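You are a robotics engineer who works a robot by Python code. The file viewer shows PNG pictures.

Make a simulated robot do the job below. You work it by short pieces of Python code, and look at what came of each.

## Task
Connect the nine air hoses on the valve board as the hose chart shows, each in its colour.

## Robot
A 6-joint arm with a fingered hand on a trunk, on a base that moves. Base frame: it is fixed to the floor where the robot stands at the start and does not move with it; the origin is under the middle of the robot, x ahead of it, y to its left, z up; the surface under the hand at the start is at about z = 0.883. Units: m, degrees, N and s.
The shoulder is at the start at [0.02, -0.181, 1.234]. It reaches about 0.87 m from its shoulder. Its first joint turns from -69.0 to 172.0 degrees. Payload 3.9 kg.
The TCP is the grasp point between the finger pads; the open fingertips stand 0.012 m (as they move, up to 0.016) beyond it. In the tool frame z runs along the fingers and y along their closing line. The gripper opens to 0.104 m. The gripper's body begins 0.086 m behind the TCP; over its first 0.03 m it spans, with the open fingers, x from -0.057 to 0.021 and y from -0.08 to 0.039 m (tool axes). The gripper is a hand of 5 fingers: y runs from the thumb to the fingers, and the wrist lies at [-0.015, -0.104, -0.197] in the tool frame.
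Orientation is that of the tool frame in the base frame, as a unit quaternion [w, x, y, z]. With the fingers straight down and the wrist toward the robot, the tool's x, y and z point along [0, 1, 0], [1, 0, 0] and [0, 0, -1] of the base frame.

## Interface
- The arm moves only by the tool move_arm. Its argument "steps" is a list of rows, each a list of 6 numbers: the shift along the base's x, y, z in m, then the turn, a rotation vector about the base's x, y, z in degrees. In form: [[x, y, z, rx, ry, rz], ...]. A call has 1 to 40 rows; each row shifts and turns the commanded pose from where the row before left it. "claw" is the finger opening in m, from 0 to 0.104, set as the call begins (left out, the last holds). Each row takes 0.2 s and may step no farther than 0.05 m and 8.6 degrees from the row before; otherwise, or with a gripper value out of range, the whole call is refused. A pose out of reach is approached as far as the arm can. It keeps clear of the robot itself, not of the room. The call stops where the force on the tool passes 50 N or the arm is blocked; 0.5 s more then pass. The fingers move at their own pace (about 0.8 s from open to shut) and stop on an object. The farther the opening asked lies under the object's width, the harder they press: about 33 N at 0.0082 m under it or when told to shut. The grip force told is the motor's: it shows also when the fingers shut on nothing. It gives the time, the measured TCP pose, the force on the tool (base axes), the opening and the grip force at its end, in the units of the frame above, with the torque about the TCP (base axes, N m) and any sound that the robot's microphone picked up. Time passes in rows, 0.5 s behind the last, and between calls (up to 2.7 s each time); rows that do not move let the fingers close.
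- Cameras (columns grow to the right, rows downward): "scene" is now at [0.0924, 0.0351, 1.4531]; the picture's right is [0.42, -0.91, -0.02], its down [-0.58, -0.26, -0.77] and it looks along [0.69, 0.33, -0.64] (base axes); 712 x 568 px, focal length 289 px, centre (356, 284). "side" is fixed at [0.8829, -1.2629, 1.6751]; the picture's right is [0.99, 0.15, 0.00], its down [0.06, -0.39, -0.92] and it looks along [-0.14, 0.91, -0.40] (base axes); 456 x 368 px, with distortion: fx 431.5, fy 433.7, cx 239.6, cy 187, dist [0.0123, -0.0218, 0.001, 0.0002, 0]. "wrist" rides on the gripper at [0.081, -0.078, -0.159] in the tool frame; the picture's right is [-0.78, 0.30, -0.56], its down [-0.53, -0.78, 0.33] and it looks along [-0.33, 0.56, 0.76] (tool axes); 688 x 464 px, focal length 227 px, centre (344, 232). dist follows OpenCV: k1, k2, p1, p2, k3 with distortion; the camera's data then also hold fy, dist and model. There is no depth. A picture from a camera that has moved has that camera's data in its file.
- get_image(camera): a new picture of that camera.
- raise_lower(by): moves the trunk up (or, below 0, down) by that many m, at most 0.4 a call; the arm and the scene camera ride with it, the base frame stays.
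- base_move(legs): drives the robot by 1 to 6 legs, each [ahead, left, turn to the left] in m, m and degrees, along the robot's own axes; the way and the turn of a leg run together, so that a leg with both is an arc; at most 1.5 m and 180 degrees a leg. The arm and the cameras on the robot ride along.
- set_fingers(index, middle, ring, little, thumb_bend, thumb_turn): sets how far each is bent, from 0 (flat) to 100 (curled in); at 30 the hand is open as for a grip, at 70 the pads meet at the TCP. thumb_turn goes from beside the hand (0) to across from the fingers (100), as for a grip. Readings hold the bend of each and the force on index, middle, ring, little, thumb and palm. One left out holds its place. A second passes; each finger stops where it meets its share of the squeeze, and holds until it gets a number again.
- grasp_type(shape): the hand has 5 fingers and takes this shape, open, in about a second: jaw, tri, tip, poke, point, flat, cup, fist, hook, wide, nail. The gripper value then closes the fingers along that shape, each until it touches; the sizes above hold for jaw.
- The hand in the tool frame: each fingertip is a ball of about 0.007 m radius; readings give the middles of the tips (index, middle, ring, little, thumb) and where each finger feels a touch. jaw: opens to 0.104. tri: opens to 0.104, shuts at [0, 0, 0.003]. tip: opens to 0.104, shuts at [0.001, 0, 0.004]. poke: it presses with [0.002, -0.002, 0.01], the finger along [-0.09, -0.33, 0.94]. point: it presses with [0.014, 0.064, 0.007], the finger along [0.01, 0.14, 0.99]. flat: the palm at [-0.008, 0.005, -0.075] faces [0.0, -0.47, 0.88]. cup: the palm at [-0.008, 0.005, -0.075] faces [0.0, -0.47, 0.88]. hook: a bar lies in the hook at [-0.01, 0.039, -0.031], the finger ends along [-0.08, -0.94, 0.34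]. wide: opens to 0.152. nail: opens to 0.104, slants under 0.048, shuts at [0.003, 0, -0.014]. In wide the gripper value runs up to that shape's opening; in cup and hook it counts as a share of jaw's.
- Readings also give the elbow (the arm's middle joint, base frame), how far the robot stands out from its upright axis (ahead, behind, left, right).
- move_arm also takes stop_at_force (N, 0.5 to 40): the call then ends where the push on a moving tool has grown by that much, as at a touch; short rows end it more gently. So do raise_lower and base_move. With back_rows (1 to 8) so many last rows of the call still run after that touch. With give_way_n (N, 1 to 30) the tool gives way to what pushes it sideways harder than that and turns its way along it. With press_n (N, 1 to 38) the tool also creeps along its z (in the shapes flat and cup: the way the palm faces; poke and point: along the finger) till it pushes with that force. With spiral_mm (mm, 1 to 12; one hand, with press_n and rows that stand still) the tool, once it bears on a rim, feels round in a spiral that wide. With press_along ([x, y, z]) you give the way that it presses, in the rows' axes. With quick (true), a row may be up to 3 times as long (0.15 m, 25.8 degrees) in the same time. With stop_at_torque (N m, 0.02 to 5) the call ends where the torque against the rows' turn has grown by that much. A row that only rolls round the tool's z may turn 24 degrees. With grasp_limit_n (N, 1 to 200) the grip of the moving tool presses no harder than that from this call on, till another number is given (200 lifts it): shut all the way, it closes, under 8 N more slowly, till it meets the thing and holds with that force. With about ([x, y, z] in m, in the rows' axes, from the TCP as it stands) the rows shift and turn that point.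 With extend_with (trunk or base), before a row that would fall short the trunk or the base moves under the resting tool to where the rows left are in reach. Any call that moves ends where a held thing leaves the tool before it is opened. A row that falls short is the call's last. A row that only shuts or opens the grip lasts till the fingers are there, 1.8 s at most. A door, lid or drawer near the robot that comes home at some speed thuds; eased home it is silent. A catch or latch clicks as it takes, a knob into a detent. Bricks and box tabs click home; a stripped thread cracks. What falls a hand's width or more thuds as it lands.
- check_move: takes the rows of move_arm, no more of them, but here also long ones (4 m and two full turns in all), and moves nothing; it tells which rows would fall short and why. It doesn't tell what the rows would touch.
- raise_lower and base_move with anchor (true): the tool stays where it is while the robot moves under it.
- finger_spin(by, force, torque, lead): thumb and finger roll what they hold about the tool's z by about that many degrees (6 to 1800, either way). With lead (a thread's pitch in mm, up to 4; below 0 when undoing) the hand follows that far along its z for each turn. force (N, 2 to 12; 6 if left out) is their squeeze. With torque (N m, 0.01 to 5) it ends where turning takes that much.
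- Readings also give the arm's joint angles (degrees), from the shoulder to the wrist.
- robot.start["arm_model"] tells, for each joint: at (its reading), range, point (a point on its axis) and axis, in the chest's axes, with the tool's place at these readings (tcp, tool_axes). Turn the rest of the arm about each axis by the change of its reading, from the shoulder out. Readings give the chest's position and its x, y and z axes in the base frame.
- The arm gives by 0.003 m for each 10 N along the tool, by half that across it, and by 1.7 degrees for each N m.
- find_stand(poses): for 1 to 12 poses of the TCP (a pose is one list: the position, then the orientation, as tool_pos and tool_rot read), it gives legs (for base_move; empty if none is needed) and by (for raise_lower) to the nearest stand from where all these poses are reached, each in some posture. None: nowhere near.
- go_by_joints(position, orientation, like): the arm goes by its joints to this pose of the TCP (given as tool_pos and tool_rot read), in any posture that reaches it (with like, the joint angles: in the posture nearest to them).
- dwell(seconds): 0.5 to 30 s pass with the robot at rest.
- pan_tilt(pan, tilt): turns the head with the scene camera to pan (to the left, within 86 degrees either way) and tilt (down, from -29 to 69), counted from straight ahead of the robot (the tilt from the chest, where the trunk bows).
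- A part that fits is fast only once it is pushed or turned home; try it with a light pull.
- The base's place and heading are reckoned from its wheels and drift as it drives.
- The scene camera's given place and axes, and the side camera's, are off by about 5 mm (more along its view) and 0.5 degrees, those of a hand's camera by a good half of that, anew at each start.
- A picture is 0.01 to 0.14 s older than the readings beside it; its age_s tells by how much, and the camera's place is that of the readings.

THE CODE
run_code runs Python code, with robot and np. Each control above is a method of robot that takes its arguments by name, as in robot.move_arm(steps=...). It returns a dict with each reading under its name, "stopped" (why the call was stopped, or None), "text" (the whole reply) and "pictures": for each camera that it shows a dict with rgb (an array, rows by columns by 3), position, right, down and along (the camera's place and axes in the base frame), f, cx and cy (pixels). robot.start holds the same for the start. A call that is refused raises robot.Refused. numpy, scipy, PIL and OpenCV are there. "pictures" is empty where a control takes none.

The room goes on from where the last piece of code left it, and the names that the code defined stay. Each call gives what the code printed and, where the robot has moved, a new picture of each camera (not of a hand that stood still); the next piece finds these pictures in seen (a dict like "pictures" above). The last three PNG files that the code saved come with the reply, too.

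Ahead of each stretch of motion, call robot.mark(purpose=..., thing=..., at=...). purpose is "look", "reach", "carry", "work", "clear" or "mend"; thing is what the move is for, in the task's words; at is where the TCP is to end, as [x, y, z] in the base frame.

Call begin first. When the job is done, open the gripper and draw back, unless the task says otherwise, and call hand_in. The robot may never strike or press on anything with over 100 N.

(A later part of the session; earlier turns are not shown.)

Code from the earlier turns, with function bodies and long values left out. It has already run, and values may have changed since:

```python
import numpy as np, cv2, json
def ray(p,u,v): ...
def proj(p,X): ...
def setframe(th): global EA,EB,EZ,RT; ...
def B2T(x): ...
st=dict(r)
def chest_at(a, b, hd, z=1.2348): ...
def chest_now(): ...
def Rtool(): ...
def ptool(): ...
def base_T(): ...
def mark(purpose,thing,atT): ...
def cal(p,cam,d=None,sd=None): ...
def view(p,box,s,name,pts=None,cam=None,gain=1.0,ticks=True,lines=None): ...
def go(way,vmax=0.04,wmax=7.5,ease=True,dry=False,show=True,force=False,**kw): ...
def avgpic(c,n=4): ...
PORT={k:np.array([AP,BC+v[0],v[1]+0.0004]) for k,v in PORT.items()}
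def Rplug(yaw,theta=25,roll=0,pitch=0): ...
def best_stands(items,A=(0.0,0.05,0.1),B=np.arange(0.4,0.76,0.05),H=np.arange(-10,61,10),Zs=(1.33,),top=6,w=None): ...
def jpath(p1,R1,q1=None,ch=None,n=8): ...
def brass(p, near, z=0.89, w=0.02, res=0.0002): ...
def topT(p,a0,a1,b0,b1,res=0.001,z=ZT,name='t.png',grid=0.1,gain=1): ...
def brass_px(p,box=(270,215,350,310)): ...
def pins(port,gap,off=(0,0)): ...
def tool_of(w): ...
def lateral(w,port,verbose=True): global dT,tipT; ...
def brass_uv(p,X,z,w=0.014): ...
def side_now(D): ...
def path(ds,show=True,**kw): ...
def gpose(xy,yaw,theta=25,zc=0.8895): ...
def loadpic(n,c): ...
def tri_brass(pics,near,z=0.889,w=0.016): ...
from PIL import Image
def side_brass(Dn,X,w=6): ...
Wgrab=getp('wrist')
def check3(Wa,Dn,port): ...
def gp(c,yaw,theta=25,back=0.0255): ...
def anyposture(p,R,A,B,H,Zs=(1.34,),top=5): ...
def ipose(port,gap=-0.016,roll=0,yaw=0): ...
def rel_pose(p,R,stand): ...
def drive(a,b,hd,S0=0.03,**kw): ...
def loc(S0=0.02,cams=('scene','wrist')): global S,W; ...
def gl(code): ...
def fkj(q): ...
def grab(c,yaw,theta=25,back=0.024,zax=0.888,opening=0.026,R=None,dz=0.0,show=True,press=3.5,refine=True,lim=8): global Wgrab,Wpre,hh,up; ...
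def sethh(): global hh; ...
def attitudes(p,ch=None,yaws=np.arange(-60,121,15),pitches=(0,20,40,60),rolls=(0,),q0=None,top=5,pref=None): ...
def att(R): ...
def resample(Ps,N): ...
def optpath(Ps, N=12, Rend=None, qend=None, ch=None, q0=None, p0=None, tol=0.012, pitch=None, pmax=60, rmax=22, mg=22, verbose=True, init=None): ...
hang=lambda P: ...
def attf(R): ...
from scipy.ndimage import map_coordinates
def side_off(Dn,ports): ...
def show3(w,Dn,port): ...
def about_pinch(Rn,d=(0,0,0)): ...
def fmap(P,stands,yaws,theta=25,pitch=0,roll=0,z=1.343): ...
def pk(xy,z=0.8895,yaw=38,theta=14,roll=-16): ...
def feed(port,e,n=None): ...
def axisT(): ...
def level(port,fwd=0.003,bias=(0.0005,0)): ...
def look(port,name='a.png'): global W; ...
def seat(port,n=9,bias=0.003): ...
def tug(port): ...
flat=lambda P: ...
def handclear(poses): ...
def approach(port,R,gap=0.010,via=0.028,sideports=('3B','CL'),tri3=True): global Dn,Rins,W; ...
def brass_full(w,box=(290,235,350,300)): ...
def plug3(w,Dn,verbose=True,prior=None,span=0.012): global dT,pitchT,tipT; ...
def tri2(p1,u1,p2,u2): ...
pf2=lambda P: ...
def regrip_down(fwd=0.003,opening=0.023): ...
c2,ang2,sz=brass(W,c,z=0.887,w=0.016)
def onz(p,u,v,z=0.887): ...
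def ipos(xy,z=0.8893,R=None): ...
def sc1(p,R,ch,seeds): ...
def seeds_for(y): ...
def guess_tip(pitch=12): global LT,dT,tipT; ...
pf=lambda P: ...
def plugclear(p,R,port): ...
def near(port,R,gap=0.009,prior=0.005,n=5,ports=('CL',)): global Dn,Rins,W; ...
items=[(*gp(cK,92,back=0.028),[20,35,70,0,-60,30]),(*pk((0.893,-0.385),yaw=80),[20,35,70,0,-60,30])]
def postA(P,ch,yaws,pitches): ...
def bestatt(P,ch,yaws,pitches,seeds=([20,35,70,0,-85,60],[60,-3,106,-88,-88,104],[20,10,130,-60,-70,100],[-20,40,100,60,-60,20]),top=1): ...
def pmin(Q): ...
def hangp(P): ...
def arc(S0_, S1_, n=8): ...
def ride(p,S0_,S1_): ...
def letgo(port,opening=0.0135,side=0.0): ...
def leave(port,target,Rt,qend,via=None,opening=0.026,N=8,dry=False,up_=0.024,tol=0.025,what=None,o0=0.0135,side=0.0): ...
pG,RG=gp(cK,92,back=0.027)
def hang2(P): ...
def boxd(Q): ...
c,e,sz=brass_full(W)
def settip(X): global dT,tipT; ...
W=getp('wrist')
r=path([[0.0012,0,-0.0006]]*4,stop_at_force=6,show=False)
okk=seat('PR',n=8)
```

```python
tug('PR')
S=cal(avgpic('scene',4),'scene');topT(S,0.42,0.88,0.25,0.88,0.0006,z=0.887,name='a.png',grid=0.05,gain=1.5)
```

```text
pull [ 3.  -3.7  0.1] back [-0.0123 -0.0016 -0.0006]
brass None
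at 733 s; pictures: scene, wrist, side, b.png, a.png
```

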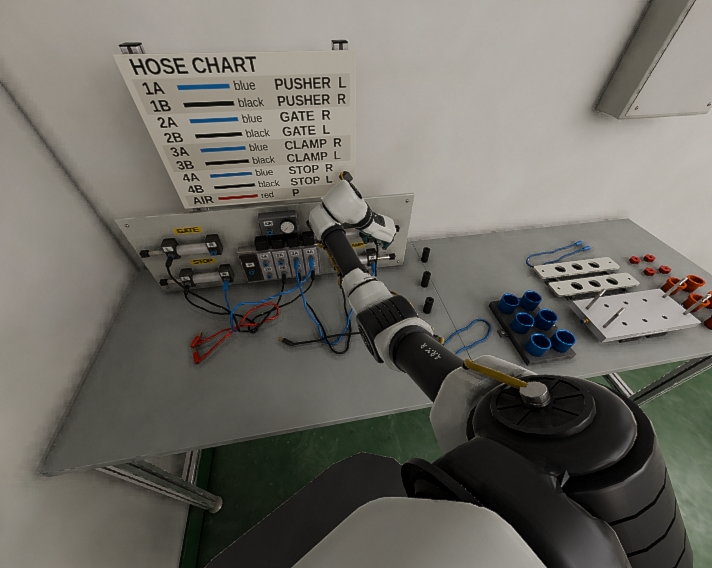

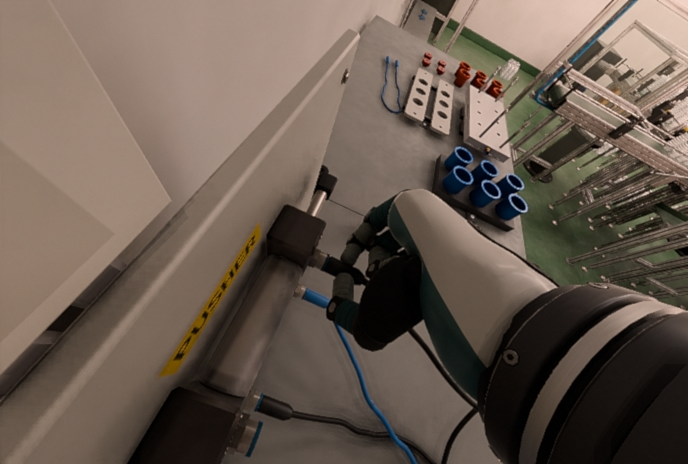

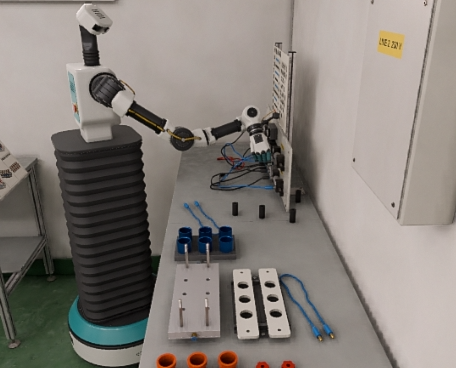

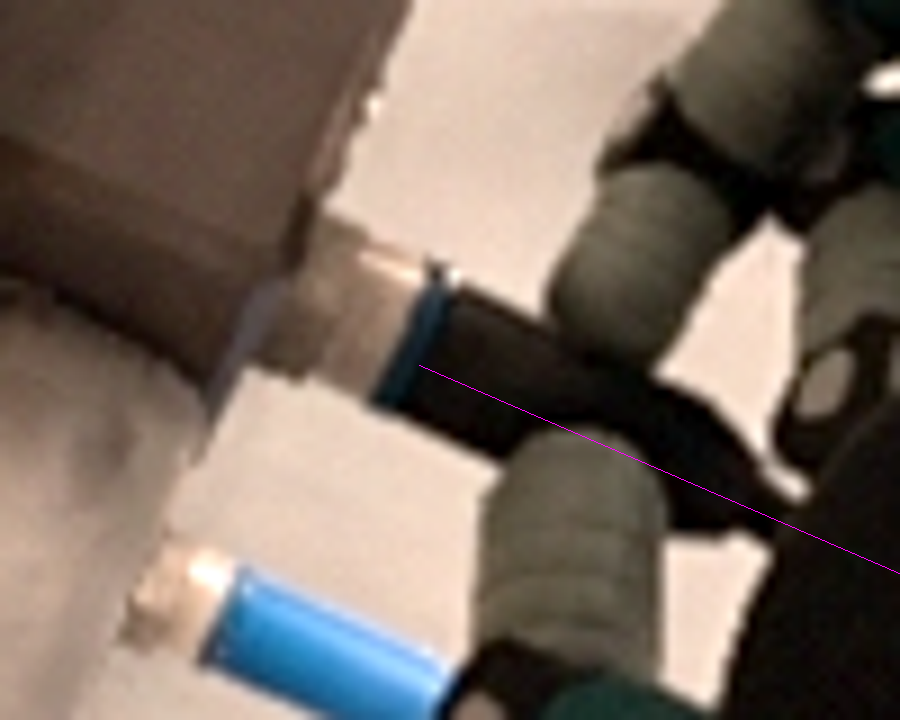

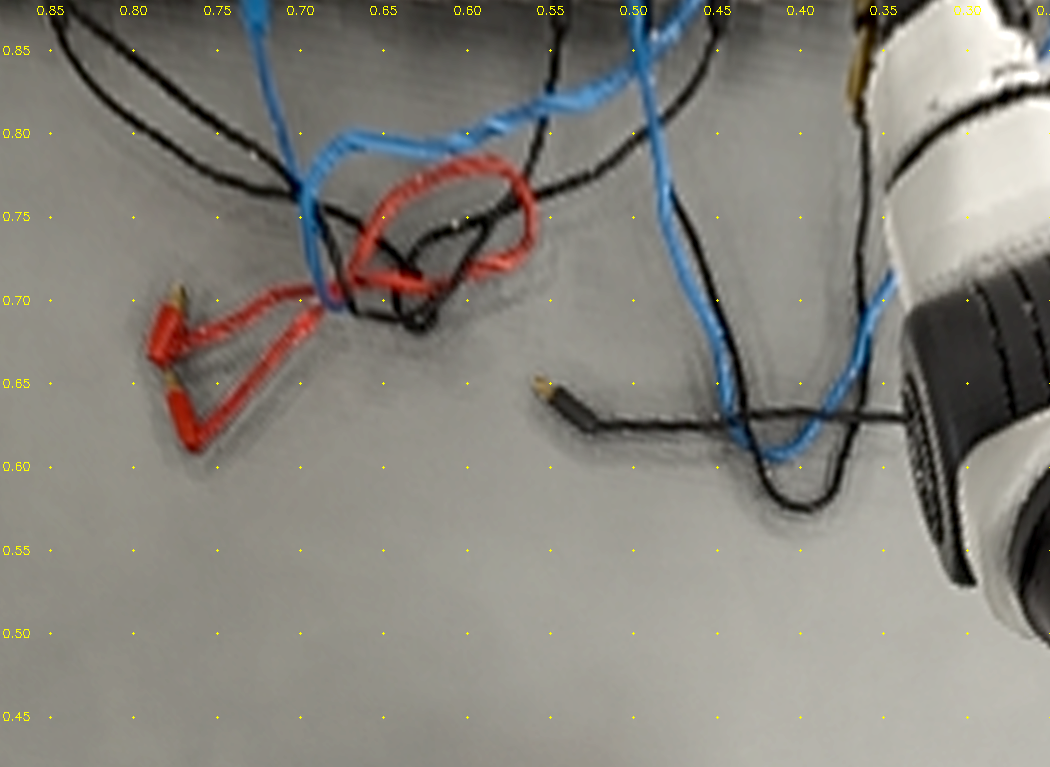

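```python
c2,an,sz=brass(S,(0.648,0.553),z=0.887,w=0.014);print(c2,an,sz)
pG,RG=gp(c2,55,back=0.027)
items=[(*ipose('1B',roll=-5),[45,10,50,-35,-70,110]),(pG,RG,[-10,40,110,40,-70,70]),(*ipose('P',roll=-5),[45,10,50,-35,-70,110]),(*gp((0.648,0.777),17),[30,10,80,-20,-80,100])]
o=best_stands(items,A=(0.08,0.11),B=(0.62,0.66,0.70,0.72),H=(30,36,42,48,54),Zs=(1.343,),top=8)
for ro in (0,-5,-10):
    p,R=ipose('1B',roll=ro);print(ro,[(k,round(plugclear(p,R,k),4)) for k in ('2B','3A','3B','SR')],handclear([(p,R)])[0],(p+R@np.array([0.087,-0.084,-0.168])).round(3))
```

```text
Traceback (most recent call last):
  File "code311", line 1, in <module>
    c2,an,sz=brass(S,(0.648,0.553),z=0.887,w=0.014);print(c2,an,sz)
             ~~~~~^^^^^^^^^^^^^^^^^^^^^^^^^^^^^^^^^
  File "code45", line 23, in brass
    n,L,stt,ce=cv2.connectedComponentsWithStats(M);k=1+np.argmax(stt[1:,4]);yy,xx=np.nonzero(L==k)
                                                       ~~~~~~~~~^^^^^^^^^^^
ValueError: attempt to get argmax of an empty sequence
at 733 s; pictures: none, as the robot has not moved
```

```python
c2=np.array([0.648,0.553]);pG,RG=gp(c2,55,back=0.027)
items=[(*ipose('1B',roll=-5),[45,10,50,-35,-70,110]),(pG,RG,[-10,40,110,40,-70,70]),(*ipose('P',roll=-5),[45,10,50,-35,-70,110]),(*gp((0.648,0.777),17),[30,10,80,-20,-80,100])]
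o=best_stands(items,A=(0.08,0.11),B=(0.62,0.66,0.70,0.72),H=(30,36,42,48,54),Zs=(1.343,),top=8)
for ro in (0,-5,-10):
    p,R=ipose('1B',roll=ro);print(ro,[(k,round(plugclear(p,R,k),4)) for k in ('2B','3A','3B','SR')],handclear([(p,R)])[0],(p+R@np.array([0.087,-0.084,-0.168])).round(3))
```

```text
-9.9 (0.08, 0.7, 48.0, 1.343) [ 24.   2.  20. -10.] [[23, 31, 58, -19, -91, 131], [-64, 71, 109, -17, -52, 168], [29, 27, 57, -24, -95, 129], [7, -1, 86, -45, -93, 127]]
-13.0 (0.08, 0.62, 54.0, 1.343) [ 20.  18.  18. -13.] [[26, 30, 55, -20, -95, 135], [-48, 51, 113, -13, -62, 145], [33, 26, 52, -26, -97, 133], [14, -2, 77, -45, -96, 133]]
-14.5 (0.11, 0.66, 54.0, 1.343) [ 15.   1.  11. -15.] [[13, 35, 71, -12, -100, 137], [-65, 63, 115, -19, -60, 167], [20, 31, 69, -19, -104, 134], [5, -2, 88, -46, -98, 131]]
-15.0 (0.08, 0.62, 36.0, 1.343) [  4.  37.  -7. -15.] [[50, 9, 24, -43, -80, 136], [-15, 21, 107, -15, -63, 94], [59, 6, 13, -46, -80, 140], [23, -18, 60, -60, -85, 131]]
-15.0 (0.08, 0.62, 42.0, 1.343) [ 17.  35.  12. -15.] [[42, 16, 37, -36, -85, 133], [-24, 30, 109, -14, -63, 108], [48, 12, 32, -40, -87, 134], [20, -13, 66, -56, -88, 131]]
-15.0 (0.08, 0.62, 48.0, 1.343) [ 25.  31.  23. -15.] [[34, 23, 47, -29, -90, 133], [-35, 40, 112, -13, -63, 124], [41, 19, 43, -33, -92, 133], [17, -8, 72, -51, -92, 131]]
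-15.0 (0.08, 0.66, 36.0, 1.343) [ 14.  36.  10. -15.] [[44, 13, 34, -39, -81, 131], [-22, 29, 108, -11, -59, 101], [49, 9, 30, -42, -84, 132], [18, -15, 68, -58, -85, 127]]
-15.0 (0.08, 0.66, 42.0, 1.343) [ 25.  34.  22. -15.] [[37, 20, 45, -32, -86, 130], [-32, 40, 110, -11, -58, 118], [42, 16, 42, -36, -89, 130], [15, -10, 74, -53, -88, 127]]
0 [('2B', np.float64(0.0101)), ('3A', np.float64(0.0195)), ('3B', np.float64(0.0348)), ('SR', np.float64(0.0723))] hand a<=0.840 (end 0.840) z>=0.941 b<=0.635 | cam a<=0.856 [0.842 0.659 1.12 ]
-5 [('2B', np.float64(0.0109)), ('3A', np.float64(0.0198)), ('3B', np.float64(0.0414)), ('SR', np.float64(0.0718))] hand a<=0.840 (end 0.840) z>=0.941 b<=0.641 | cam a<=0.856 [0.842 0.674 1.113]
-10 [('2B', np.float64(0.0124)), ('3A', np.float64(0.0223)), ('3B', np.float64(0.0461)), ('SR', np.float64(0.0719))] hand a<=0.840 (end 0.840) z>=0.937 b<=0.647 | cam a<=0.856 [0.842 0.689 1.104]
at 733 s; pictures: none, as the robot has not moved
```

```python
o=best_stands(items[:3],A=(0.08,0.10,0.115),B=(0.62,0.66,0.70),H=(36,40,44,48),Zs=(1.343,),top=6)
fmap((0.625,0.77,0.876),[(0.08,0.66,44),(0.1,0.70,40),(0.08,0.72,44),(0.1,0.72,30),(0.05,0.72,30),(0.0,0.72,30)],range(-30,140,10))
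fmap((0.675,0.78,0.876),[(0.08,0.66,44),(0.1,0.70,40),(0.08,0.72,44),(0.1,0.72,30)],range(-30,140,10))
```

```text
25.8 (0.08, 0.7, 40.0, 1.343) [27. 29. 26.] [[34, 21, 47, -31, -85, 128], [-37, 47, 109, -9, -53, 124], [39, 17, 46, -35, -89, 128]]
25.5 (0.1, 0.7, 36.0, 1.343) [29. 33. 26.] [[34, 17, 50, -34, -86, 127], [-32, 39, 111, -10, -55, 112], [39, 12, 49, -38, -89, 126]]
24.2 (0.08, 0.66, 44.0, 1.343) [27. 30. 24.] [[34, 22, 48, -30, -88, 130], [-36, 43, 111, -11, -58, 124], [40, 18, 45, -34, -91, 130]]
23.5 (0.115, 0.66, 36.0, 1.343) [26. 31. 24.] [[35, 12, 51, -38, -89, 128], [-27, 27, 113, -14, -60, 103], [40, 8, 48, -42, -91, 128]]
23.2 (0.1, 0.66, 40.0, 1.343) [26. 32. 23.] [[34, 17, 50, -34, -89, 129], [-31, 35, 112, -13, -59, 113], [39, 13, 48, -38, -92, 129]]
23.0 (0.115, 0.7, 36.0, 1.343) [26. 31. 23.] [[31, 16, 56, -34, -89, 126], [-35, 38, 113, -12, -55, 114], [36, 12, 54, -38, -92, 125]]
P [0.625 0.77  0.876] th 25
                     -30 -20 -10   0  10  20  30  40  50  60  70  80  90 100 110 120 130
(0.08, 0.66, 44.0)     .   4  -5 -15 -15 -15 -15 -15 -15 -11   0  14  30  38  40  42  36
(0.1, 0.7, 40.0)       0 -11 -15 -15 -15 -15 -15 -15 -15 -15  -4  11  29  35  36  38  36
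(0.08, 0.72, 44.0)     .  -2 -13 -15 -15 -15 -12  -5   4  17  32  36  35  35  36  36  38
(0.1, 0.72, 30.0)      5  -7 -15 -15 -15 -15 -15 -15 -15 -15 -15 -15  -1  14  30  37  40
(0.05, 0.72, 30.0)     0  10   4 -11 -15 -15 -15 -15 -15 -15 -14  -1  12  26  36  39  41
(0.0, 0.72, 30.0)      .   .   9  13   1 -10 -15 -15 -15 -11  -1  10  22  34  37  40  41
P [0.675 0.78  0.876] th 25
                     -30 -20 -10   0  10  20  30  40  50  60  70  80  90 100 110 120 130
(0.08, 0.66, 44.0)     .   5  14   9  -2 -12 -15 -12  -5   3  14  27  36  41  30  35  40
(0.1, 0.7, 40.0)       0   9   4 -10 -15 -15 -15 -15 -12  -2  10  24  36  40  29  33  38
(0.08, 0.72, 44.0)     3   7  11   2  -3  -2   2   9  18  30  37  42  42  35  38  39  42
(0.1, 0.72, 30.0)      .   9   7  -8 -15 -15 -15 -15 -15 -15 -15  -6   7  21  33  29  34
at 733 s; pictures: none, as the robot has not moved
```

```python
S2=(0.10,0.70,36);ch2=chest_at(*S2,1.343)
sg,qg=sc1(pG,RG,ch2,[[-32,39,111,-10,-55,112]]);print(sg,qg)
way,Q=optpath([pG+[0,0,0.04],(0.66,0.56,1.05)],N=4,ch=ch2,q0=qg,p0=pG,pitch=lambda P:0,tol=0.01,rmax=25,verbose=True)
pPre,RPre=way[-1][:2];qPre=Q[-1];pT_,RT_=rel_pose(pPre,RPre,S2);print(pT_)
leave('PR',pT_,RT_,qPre,dry=True,N=7,via=[np.array([0.75,0.255,1.095]),np.array([0.68,0.24,1.085])])
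ride(pT_,base_T(),S2)
view(side_now(avgpic('side',4)),(190,120,310,220),9,'a.png',gain=1.3,pts=[(0.75,0.255,1.095),(0.68,0.24,1.085),pT_])
```

```text
33.36400823848237 [-32.2025  38.8346 110.636  -10.092  -54.9619 112.3267]
[0.638 0.536 0.918] [55 -1 -6] [-34  42 117 -14 -62 114] off 0.003 clr 0.21
[0.644 0.543 0.962] [ 56  -1 -11] [-34  45 123 -17 -68 115] off 0.001 clr 0.2
[0.652 0.552 1.006] [ 56   0 -16] [-33  48 127 -19 -73 115] off 0.001 clr 0.19
[0.66 0.56 1.05] [ 55   2 -21] [-32  51 131 -22 -77 116] off 0.0 clr 0.18
[0.6292 0.2134 1.0499]
[0.806 0.254 1.07 ] [ 9  0 -1] [ 36  17  79 -27 -97  98] off 0.014 clr 0.14
[0.776 0.253 1.081] [17  5 -4] [ 25  20  95 -25 -95  94] off 0.013 clr 0.14
[0.741 0.249 1.087] [24  7 -8] [ 15  23 109 -22 -93  92] off 0.009 clr 0.15
[0.707 0.241 1.084] [ 30   8 -12] [  4  28 118 -20 -89  94] off 0.006 clr 0.17
[0.677 0.232 1.078] [ 35   7 -16] [ -6  34 125 -19 -86  98] off 0.008 clr 0.18
[0.652 0.22  1.065] [ 39   5 -19] [-18  41 128 -20 -82 104] off 0.006 clr 0.19
[0.629 0.213 1.05 ] [ 44   2 -21] [-29  49 130 -21 -78 112] off 0.0 clr 0.19
rows 11 err 0.0 qmin [ -29.   15.   57.  -28. -100.   92.] qmax [ 47.  49. 130. -19. -78. 112.] qend [-29.  49. 130. -21. -78. 112.] step 13.0 elbow minz 1.051 wrist max a,b 0.754 0.354
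    hand a<=0.834 (end 0.648) z>=1.044 b<=0.313 | cam a<=0.874
[ 0.11  0.49 26.24] [0.637 0.256 1.05 ]
[ 0.11  0.52 27.64] [0.643 0.299 1.05 ]
[ 0.11  0.55 29.03] [0.649 0.343 1.05 ]
[ 0.11  0.58 30.43] [0.653 0.386 1.05 ]
[ 0.11  0.61 31.82] [0.656 0.429 1.05 ]
[ 0.11  0.64 33.21] [0.659 0.473 1.05 ]
[ 0.1   0.67 34.61] [0.66  0.516 1.05 ]
[ 0.1  0.7 36. ] [0.66 0.56 1.05]
at 733 s; pictures: scene, wrist, side, a.png
```

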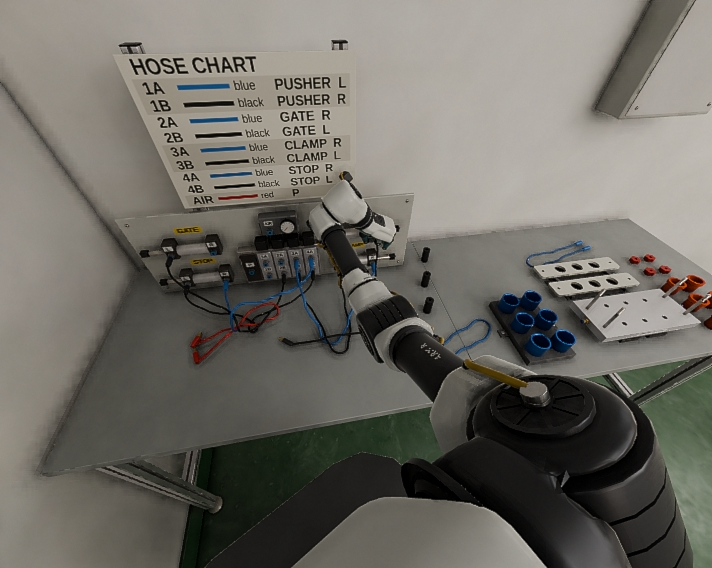

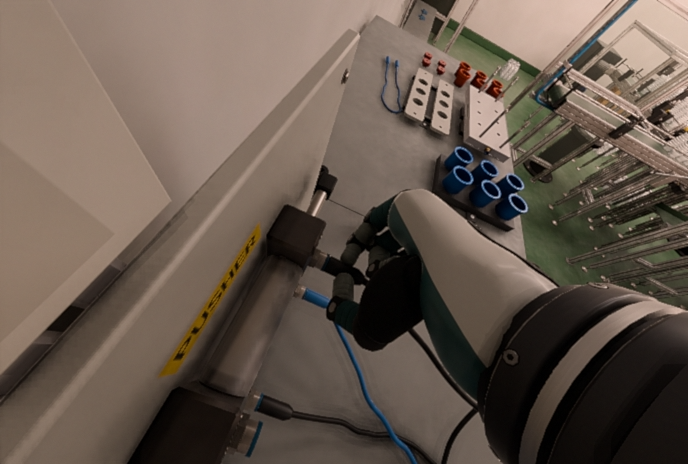

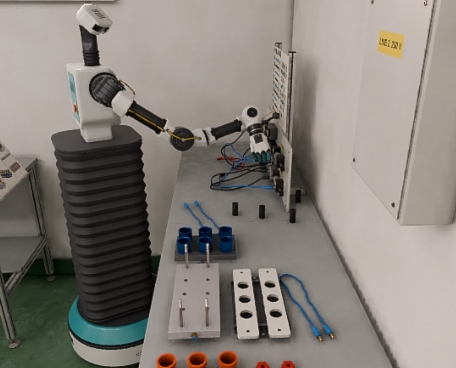

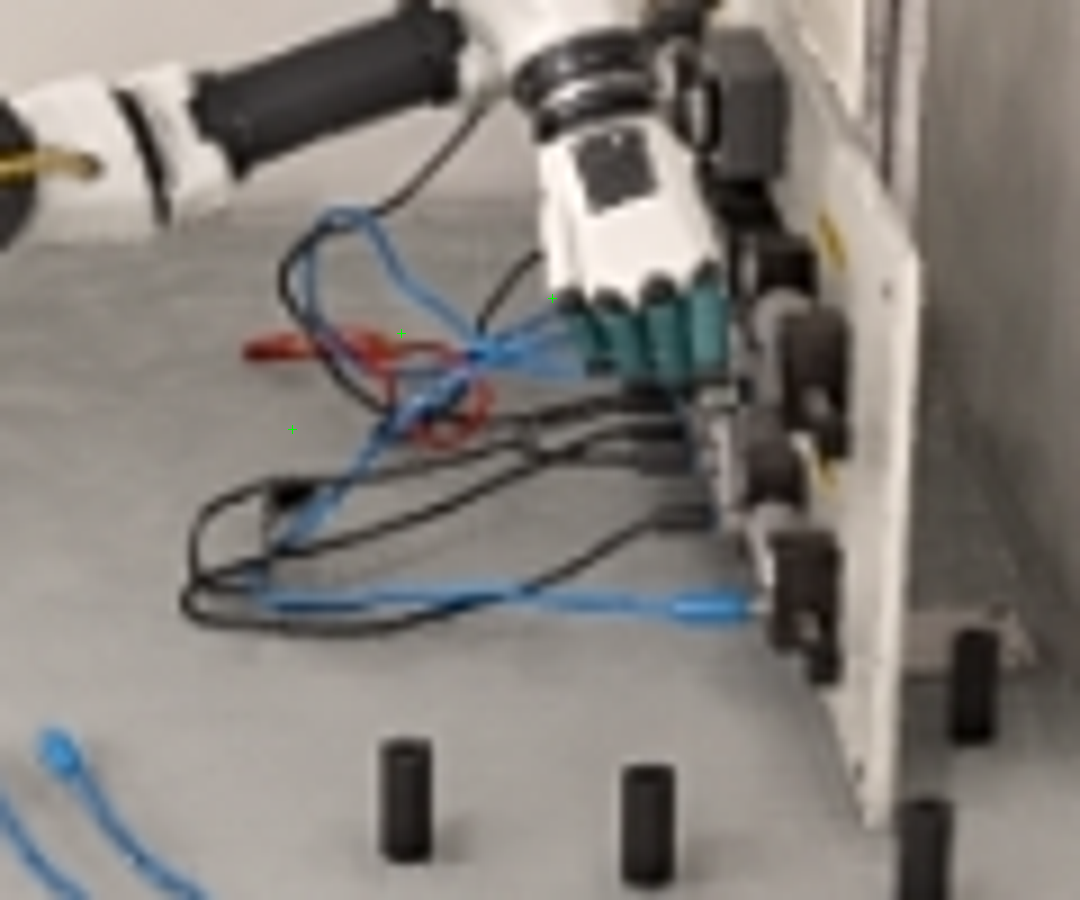

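```python
way,Q=optpath([pG+[0,0,0.04],(0.67,0.555,1.07)],N=4,ch=ch2,q0=qg,p0=pG,pitch=lambda P:0,tol=0.01,rmax=25,verbose=False)
pPre,RPre=way[-1][:2];qPre=Q[-1];pT_,RT_=rel_pose(pPre,RPre,S2)
if leave('PR',pT_,RT_,qPre,N=7,via=[np.array([0.75,0.255,1.095]),np.array([0.69,0.24,1.09])],o0=0.016,side=-0.002,what=('black hose, free plug',pG)):
    r=drive(*S2,S0=0.03)
    a=topT(W,0.54,0.80,0.42,0.84,0.0004,z=0.887,name=None,grid=0.05,gain=1.8);b=topT(S,0.54,0.80,0.42,0.84,0.0004,z=0.887,name=None,grid=0.05,gain=1.4)
    Image.fromarray(np.vstack([a,b])).save('a.png')
```

```text
rows 11 err 0.0 qmin [ -26.   16.   57.  -28. -100.   92.] qmax [ 47.  50. 130. -19. -81. 112.] qend [-26.  50. 130. -22. -81. 112.] step 12.0 elbow minz 1.052 wrist max a,b 0.754 0.354
    hand a<=0.834 (end 0.653) z>=1.053 b<=0.312 | cam a<=0.874
open 0.0145 [0.0, 0.0, 0.0, 0.1, 0.0, 0.1] [-0.2 -0.4  0.6]
t 737.9 stop None T [0.6374 0.208  1.0718] F [-0.46  0.22 -0.7 ] M [-0.0315 -0.0023  0.03  ] gap 0.025 gf 0.2 ff [0.0, 0.0, 0.1, 0.1, 0.1, 0.1] q [-26.3, 50.0, 0.0, 130.7, -22.3, -80.7, 111.3]
{"joints allow a turn about the tool's z of": [50.0, 0.0]}
t 740.4 stop None T [0.6696 0.5541 1.0708] F [0.2431 0.1446 0.2   ] M [-0.0097  0.0025 -0.05  ] gap 0.025 gf 0.1 ff [0.0, 0.1, 0.0, 0.0, 0.1, 0.0] q [-25.7, 49.1, 0.0, 130.5, -22.5, -80.7, 110.3]
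drift [-15.4  -3.2] -2.39 n 37 rms 0.39 base [ 0.097  0.694 36.507]
at 740 s; pictures: scene, wrist, side, a.png
```

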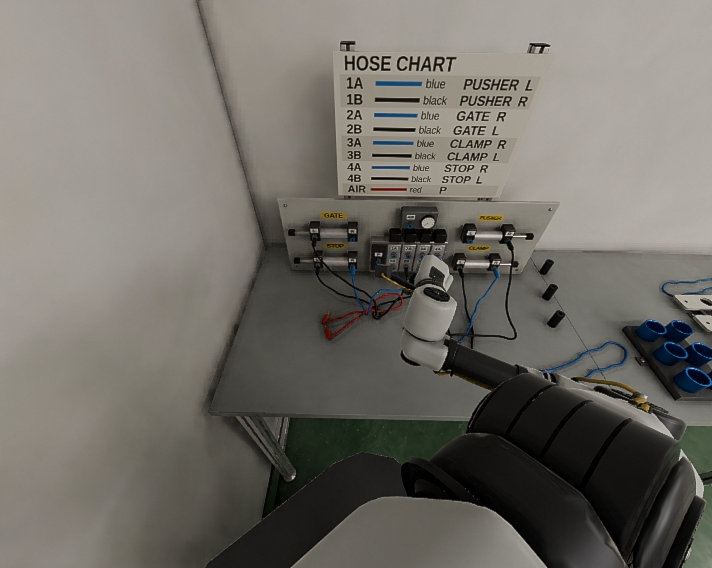

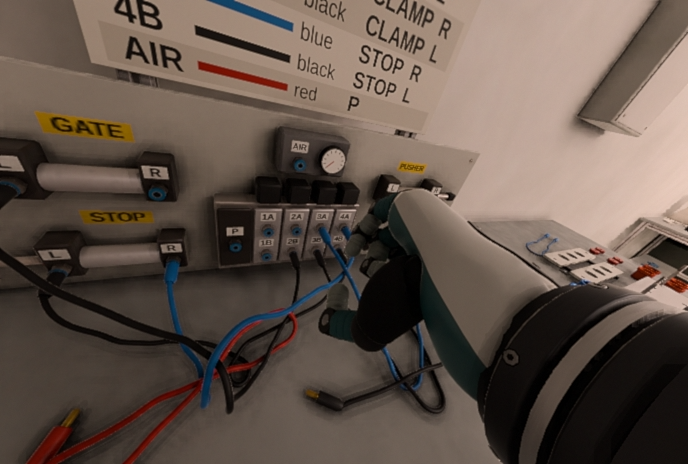

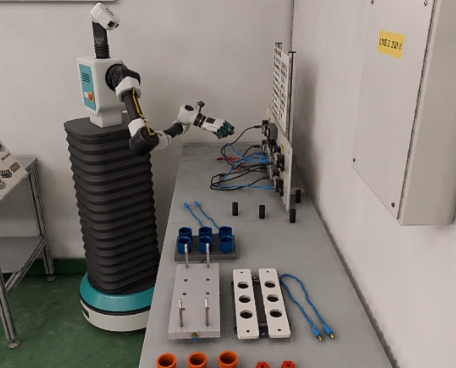

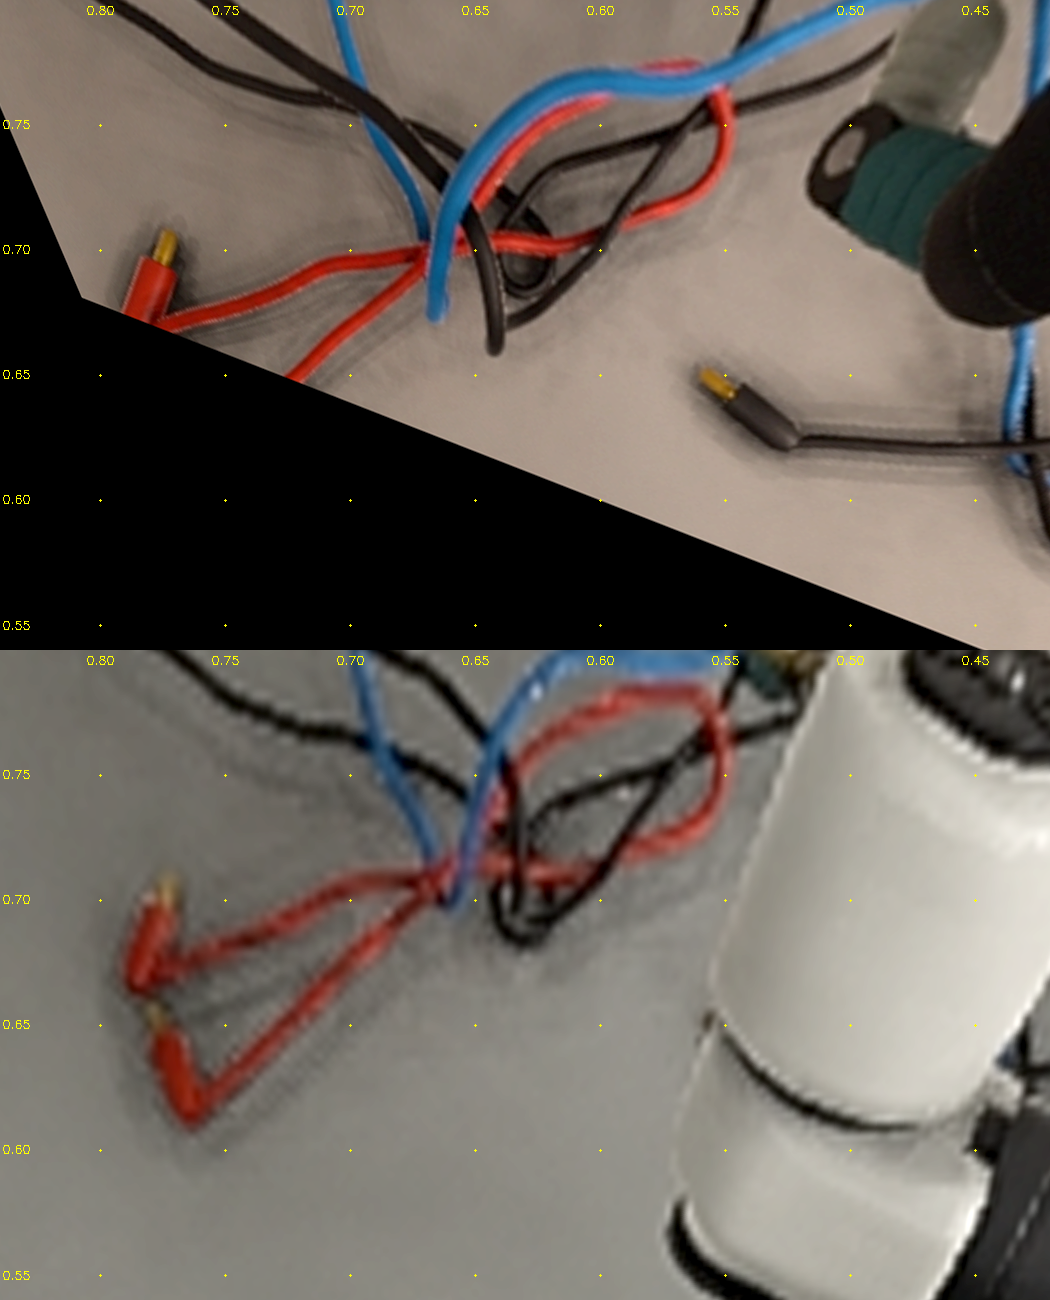

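```python
c2,an,sz=brass(W,(0.646,0.553),z=0.887,w=0.014);print(c2,an,sz)
pG,RG=gp(c2,52,back=0.027);mark('reach','black hose, free plug',pG)
r=go(jpath(pG+[0,0,0.045],RG,n=4),vmax=0.04,show=False,claw=0.026,grasp_limit_n=8)
r=grab(c2,52,back=0.027,zax=0.887)
```

```text
[0.6459 0.5527] 52.69938664064321 [0.0069 0.0157]
refined [0.6477 0.5527] 49.7 [0.0085 0.0153] shift [ 0.0017 -0.    ]
t 744.7 stop None T [0.6351 0.5332 0.8746] F [-0.252  -0.9677  3.4   ] M [-0.0577  0.0563 -0.04  ] gap 0.0251 gf 0.1 ff [0.2, 0.1, 0.0, 0.0, 1.0, 0.0] q [-28.8, 36.3, 0.0, 110.8, -10.3, -59.4, 110.9]
{'touch': [None, None, None, None, [-0.0022, -0.0229, -0.0081]], "joints allow a turn about the tool's z of": [90.0, -40.0]}
t 745.8 stop None T [0.6353 0.5328 0.8744] F [0.008  0.8246 3.8   ] M [-0.1186  0.0206  0.02  ] gap 0.0077 gf 8.2 ff [7.1, 0.1, 0.0, 0.0, 6.1, 0.0] q [-28.8, 36.3, 0.0, 110.8, -10.4, -59.4, 110.9]
{'mean force': [-0.09, -0.05, 3.07], 'touch': [[0.0022, 0.0073, -0.0119], None, None, None, [0.0024, -0.0081, -0.0153]], "joints allow a turn about the tool's z of": [90.0, -40.0]}
tips [[0.6414 0.5259 0.8872]
 [0.6221 0.5388 0.8891]] [[0.6392, 0.526, 0.8861], None, None, None, [0.6263, 0.5345, 0.8893]]
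hh 0.0133 (array([313. , 259.8]), np.float64(19.0), array([ 9.5, 19.4]))
at 746 s; pictures: scene, wrist, side, a.png
```

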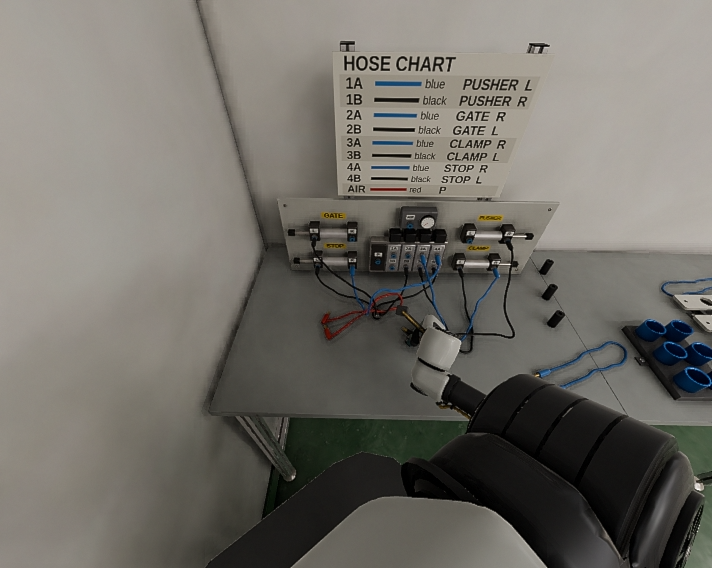

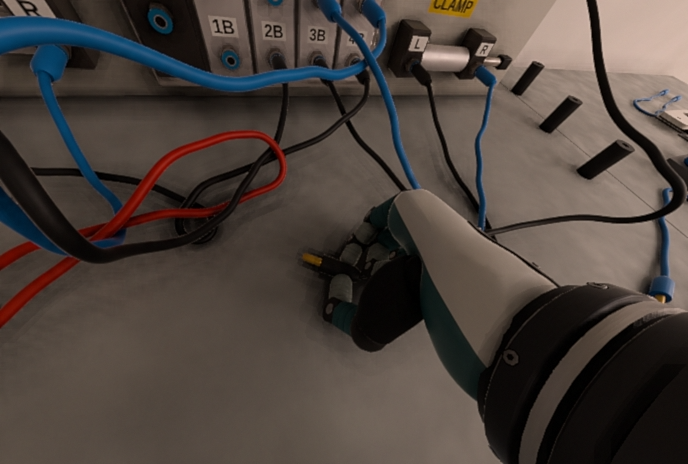

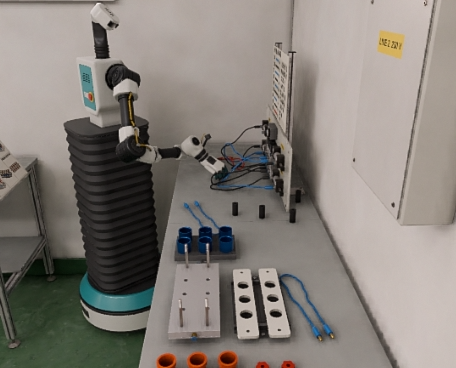

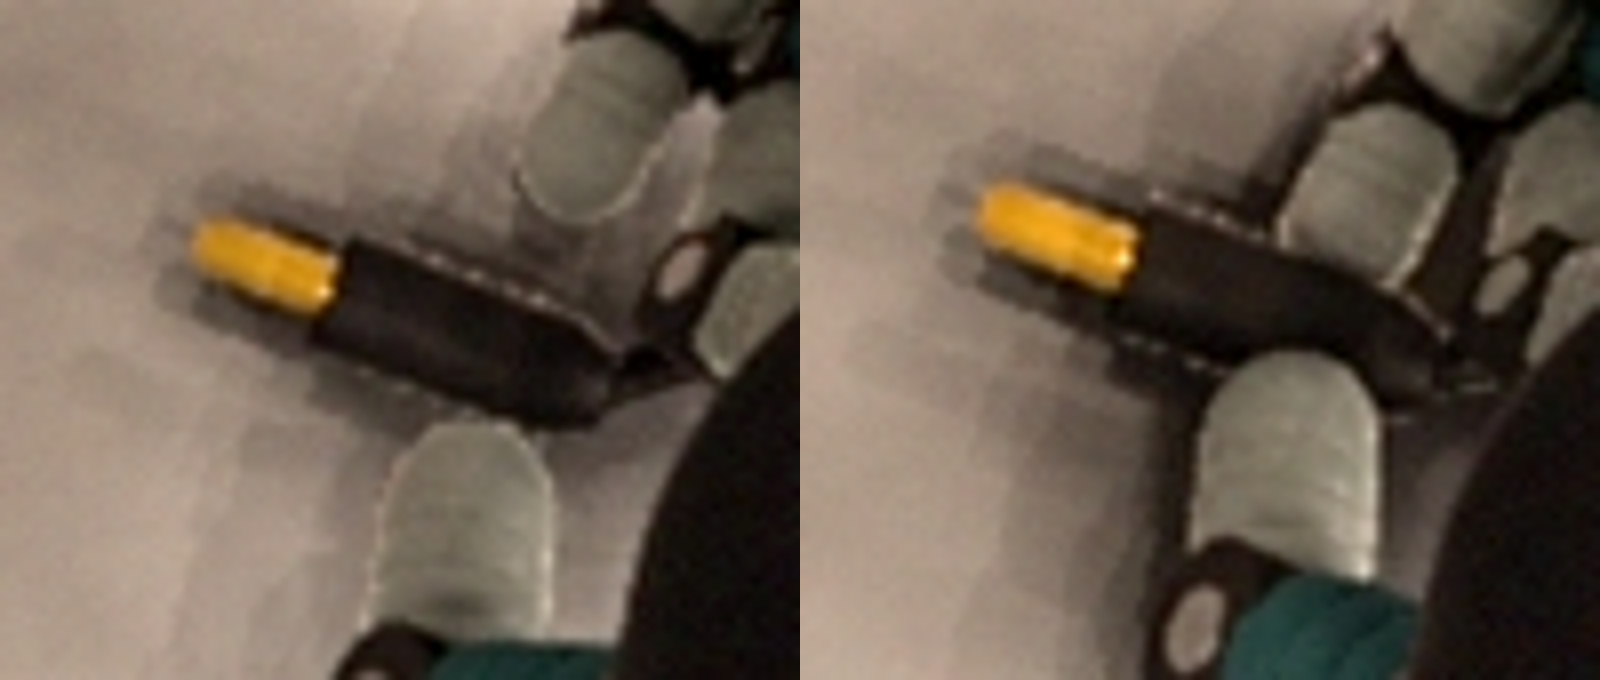

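```python
def colmask(p,col):
    a=p['rgb'].astype(float)+8;s=a.sum(2)
    return {'blue':(a[...,2]-a[...,0])/s*3,'red':(a[...,0]-a[...,1])/s*2,'black':1-s/np.percentile(s,60)}[col]
def trace(p1,uvs,others,col,zr=(0.88,1.08)):
    Ms=[colmask(p,col) for p in others];out=[]
    for u,v in uvs:
        o,d=ray(p1,u,v);ts=np.linspace(0.03,0.9,900);X=o+ts[:,None]*d;k=(X[:,2]>zr[0])&(X[:,2]<zr[1]);X=X[k];sc=np.ones(len(X))
        for p,M in zip(others,Ms):
            uv=proj(p,X);sc*=np.clip(map_coordinates(M,[uv[:,1]-0.5,uv[:,0]-0.5],order=1),0,None)
        i=sc.argmax();out.append(B2T(X[i]));print((u,v),out[-1].round(3),sc[i].round(2))
    return np.array(out)
W0=W;S0p=S
B4=trace(Wgrab,[(20,33),(80,35),(130,55),(180,73),(230,83),(280,77),(330,73),(365,62)],[W0,S0p],'blue')
R4=trace(Wgrab,[(150,185),(185,150),(230,135),(275,150),(280,175),(240,200),(170,213)],[W0,S0p],'red')
```

```text
(20, 33) [0.816 0.702 0.961] 1.83
(80, 35) [0.681 0.623 1.013] 0.88
(130, 55) [0.686 0.615 1.006] 0.91
(180, 73) [0.691 0.603 0.999] 0.85
(230, 83) [0.697 0.585 0.992] 0.77
(280, 77) [0.602 0.58  1.04 ] 0.0
(330, 73) [0.601 0.575 1.041] 0.0
(365, 62) [0.6   0.571 1.043] 0.0
(150, 185) [0.697 0.641 0.935] 0.53
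(185, 150) [0.721 0.621 0.939] 0.54
(230, 135) [0.741 0.593 0.933] 0.1
(275, 150) [0.728 0.563 0.927] 1.37
(280, 175) [0.717 0.562 0.911] 0.84
(240, 200) [0.698 0.596 0.909] 0.1
(170, 213) [0.687 0.637 0.919] 0.83
at 746 s; pictures: none, as the robot has not moved
```

```python
sethh();lateral(Wgrab,'1B');Rins=Rplug(0,roll=-5);pI=pins('1B',0.013);sI,qI=sc1(pI,Rins,chest_now(),[[34,17,50,-34,-86,127]]);print(pI,sI,qI)
p0=ptool()
way,Q=optpath([p0+[0,0,0.03],(0.645,0.535,0.97),(0.68,0.545,1.03),(0.75,0.57,1.035),pI+[-0.008,0,0.055],pI],N=12,Rend=Rins,qend=qI,pitch=lambda P:np.clip((P[2]-0.93)/0.1,0,1)*12,tol=0.008,verbose=True)
way=[(p0+[0,0,0.012],Rtool(),0.008)]+way;go(way,dry=True)
print([round(min(plugclear(w[0],w[1],k) for w in way),3) for k in ('3A','2B','4A')])
```

```text
tip-port mm [-193.3  -20.2  -52.3] yaw,pitch [53.7 -0. ] tipT [ 0.0338 -0.0035  0.0011] [ 9.5 19.4]
[0.7997 0.5748 0.9263] 24.97941594632877 [ 29.7622  15.3015  57.9472 -34.8819 -90.0206 126.1989]
[0.636 0.533 0.905] [47  0 -3] [-27  35 115 -14 -68 112] off 0.001 clr 0.19
[0.64  0.534 0.936] [42  1 -6] [-24  33 118 -18 -76 113] off 0.0 clr 0.18
[0.645 0.535 0.965] [36  4 -8] [-21  31 120 -21 -83 114] off 0.001 clr 0.17
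[0.657 0.539 0.993] [30  7 -8] [-16  29 120 -24 -88 115] off 0.001 clr 0.17
[0.674 0.543 1.017] [25 11 -8] [-10  28 119 -27 -91 116] off 0.001 clr 0.16
[0.696 0.551 1.031] [21 13 -7] [ -4  26 115 -28 -93 116] off 0.001 clr 0.16
[0.723 0.561 1.033] [17 14 -5] [  3  24 109 -29 -93 117] off 0.001 clr 0.15
[0.751 0.57  1.032] [13 14 -3] [ 10  22 101 -30 -93 118] off 0.001 clr 0.14
[0.771 0.572 1.009] [ 9 11 -3] [ 15  20  91 -31 -93 119] off 0.001 clr 0.13
[0.788 0.574 0.985] [ 6  8 -3] [ 21  18  81 -32 -92 121] off 0.001 clr 0.12
[0.796 0.575 0.956] [ 3  4 -3] [ 25  17  69 -34 -91 124] off 0.001 clr 0.12
[0.8   0.575 0.926] [ 0  0 -5] [ 30  15  58 -35 -90 126] off 0.0 clr 0.12
rows 13 err 0.0 qmin [-29.  15.  58. -35. -93. 111.] qmax [ 30.  38. 120. -10. -60. 126.] qend [ 30.  15.  58. -35. -90. 126.] step 13.0 elbow minz 1.04 wrist max a,b 0.703 0.694
    hand a<=0.805 (end 0.805) z>=0.887 b<=0.642 | cam a<=0.822
[np.float64(0.032), np.float64(0.02), np.float64(0.068)]
at 746 s; pictures: scene, wrist, side
```

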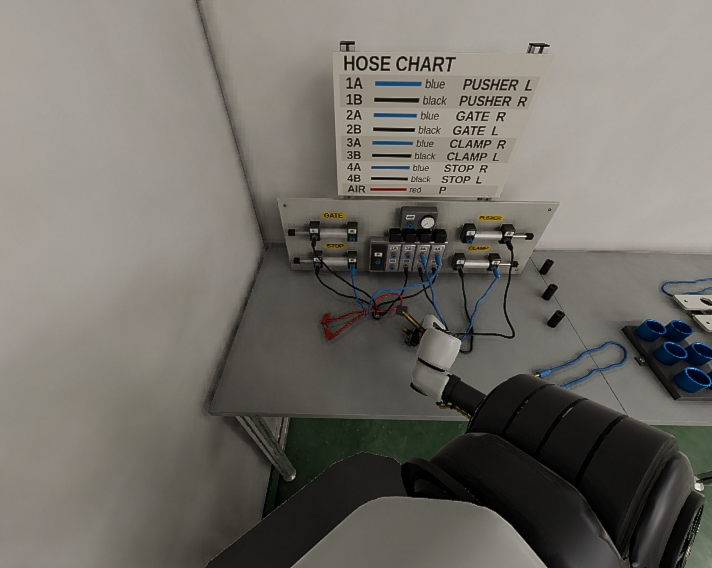

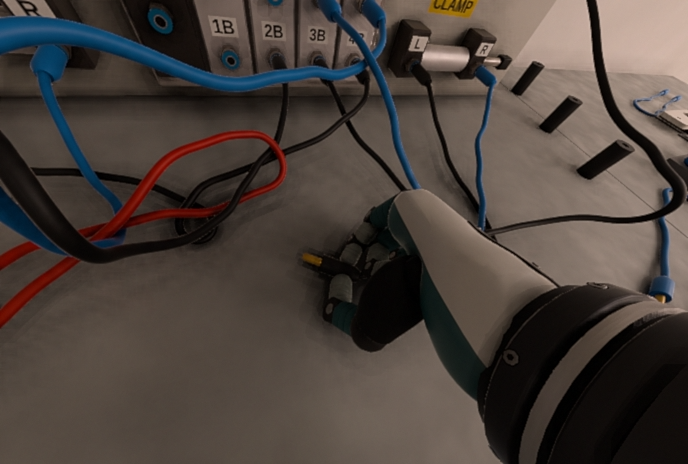

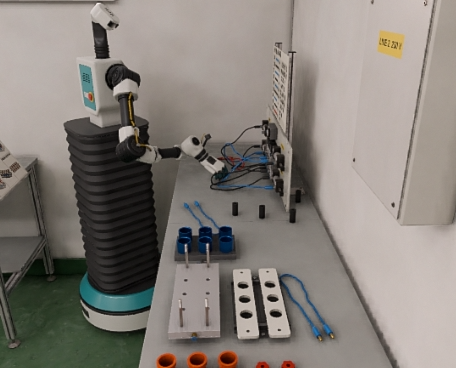

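```python
mark('carry','black hose plug to 1B',ipose('1B')[0])
r=go(way,vmax=0.028,wmax=6);r=path([[0,0,0]],show=False)
W=cal(avgpic('wrist',2),'wrist');print(st['touch'],st['finger forces'],brass_px(W,(295,232,350,290)));sethh()
e0=lateral(W,'1B');Dn=side_now(avgpic('side',8));x=plug3(W,Dn,prior=0.002);print(((x-PORT['1B'])*1000).round(1));show3(W,Dn,'1B')
```

```text
rows 16 err 0.0 qmin [-29.  15.  58. -35. -93. 111.] qmax [ 30.  38. 120. -10. -60. 126.] qend [ 30.  15.  58. -35. -90. 126.] step 10.0 elbow minz 1.04 wrist max a,b 0.703 0.694
    hand a<=0.805 (end 0.805) z>=0.887 b<=0.642 | cam a<=0.822
t 750.6 stop None T [0.8005 0.5762 0.9246] F [0.0504 0.1935 0.6   ] M [-0.0437 -0.0093  0.    ] gap 0.0058 gf 3.6 ff [5.3, 0.1, 0.0, 0.1, 5.4, 0.0] q [29.1, 15.2, 0.0, 59.5, -34.8, -91.0, 126.0]
{'touch': [[0.0031, 0.0049, -0.0135], None, None, None, [0.0026, -0.0074, -0.0138]], "joints allow a turn about the tool's z of": [60.0, -280.0]}
[[0.0031, 0.0042, -0.0135], None, None, None, [0.0034, -0.0084, -0.014]] [5.3, 0.1, 0.1, 0.0, 5.4, 0.0] (array([311.9, 261.3]), np.float64(18.0), array([ 6.4, 19.6]))
tip-port mm [-12.6   2.6  -0.6] yaw,pitch [ 2.5 -0.4] tipT [ 0.0343 -0.0054  0.0007] [ 6.4 19.6]
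brass(tool) [ 0.0245 -0.0017  0.0045] L 0.028 q 39.5 in-hand pitch -14.9 world yaw,pitch [ -4.3 -14.7]
[-12.7  -2.3  -9.6]
at 753 s; pictures: scene, wrist, side, a.png
```

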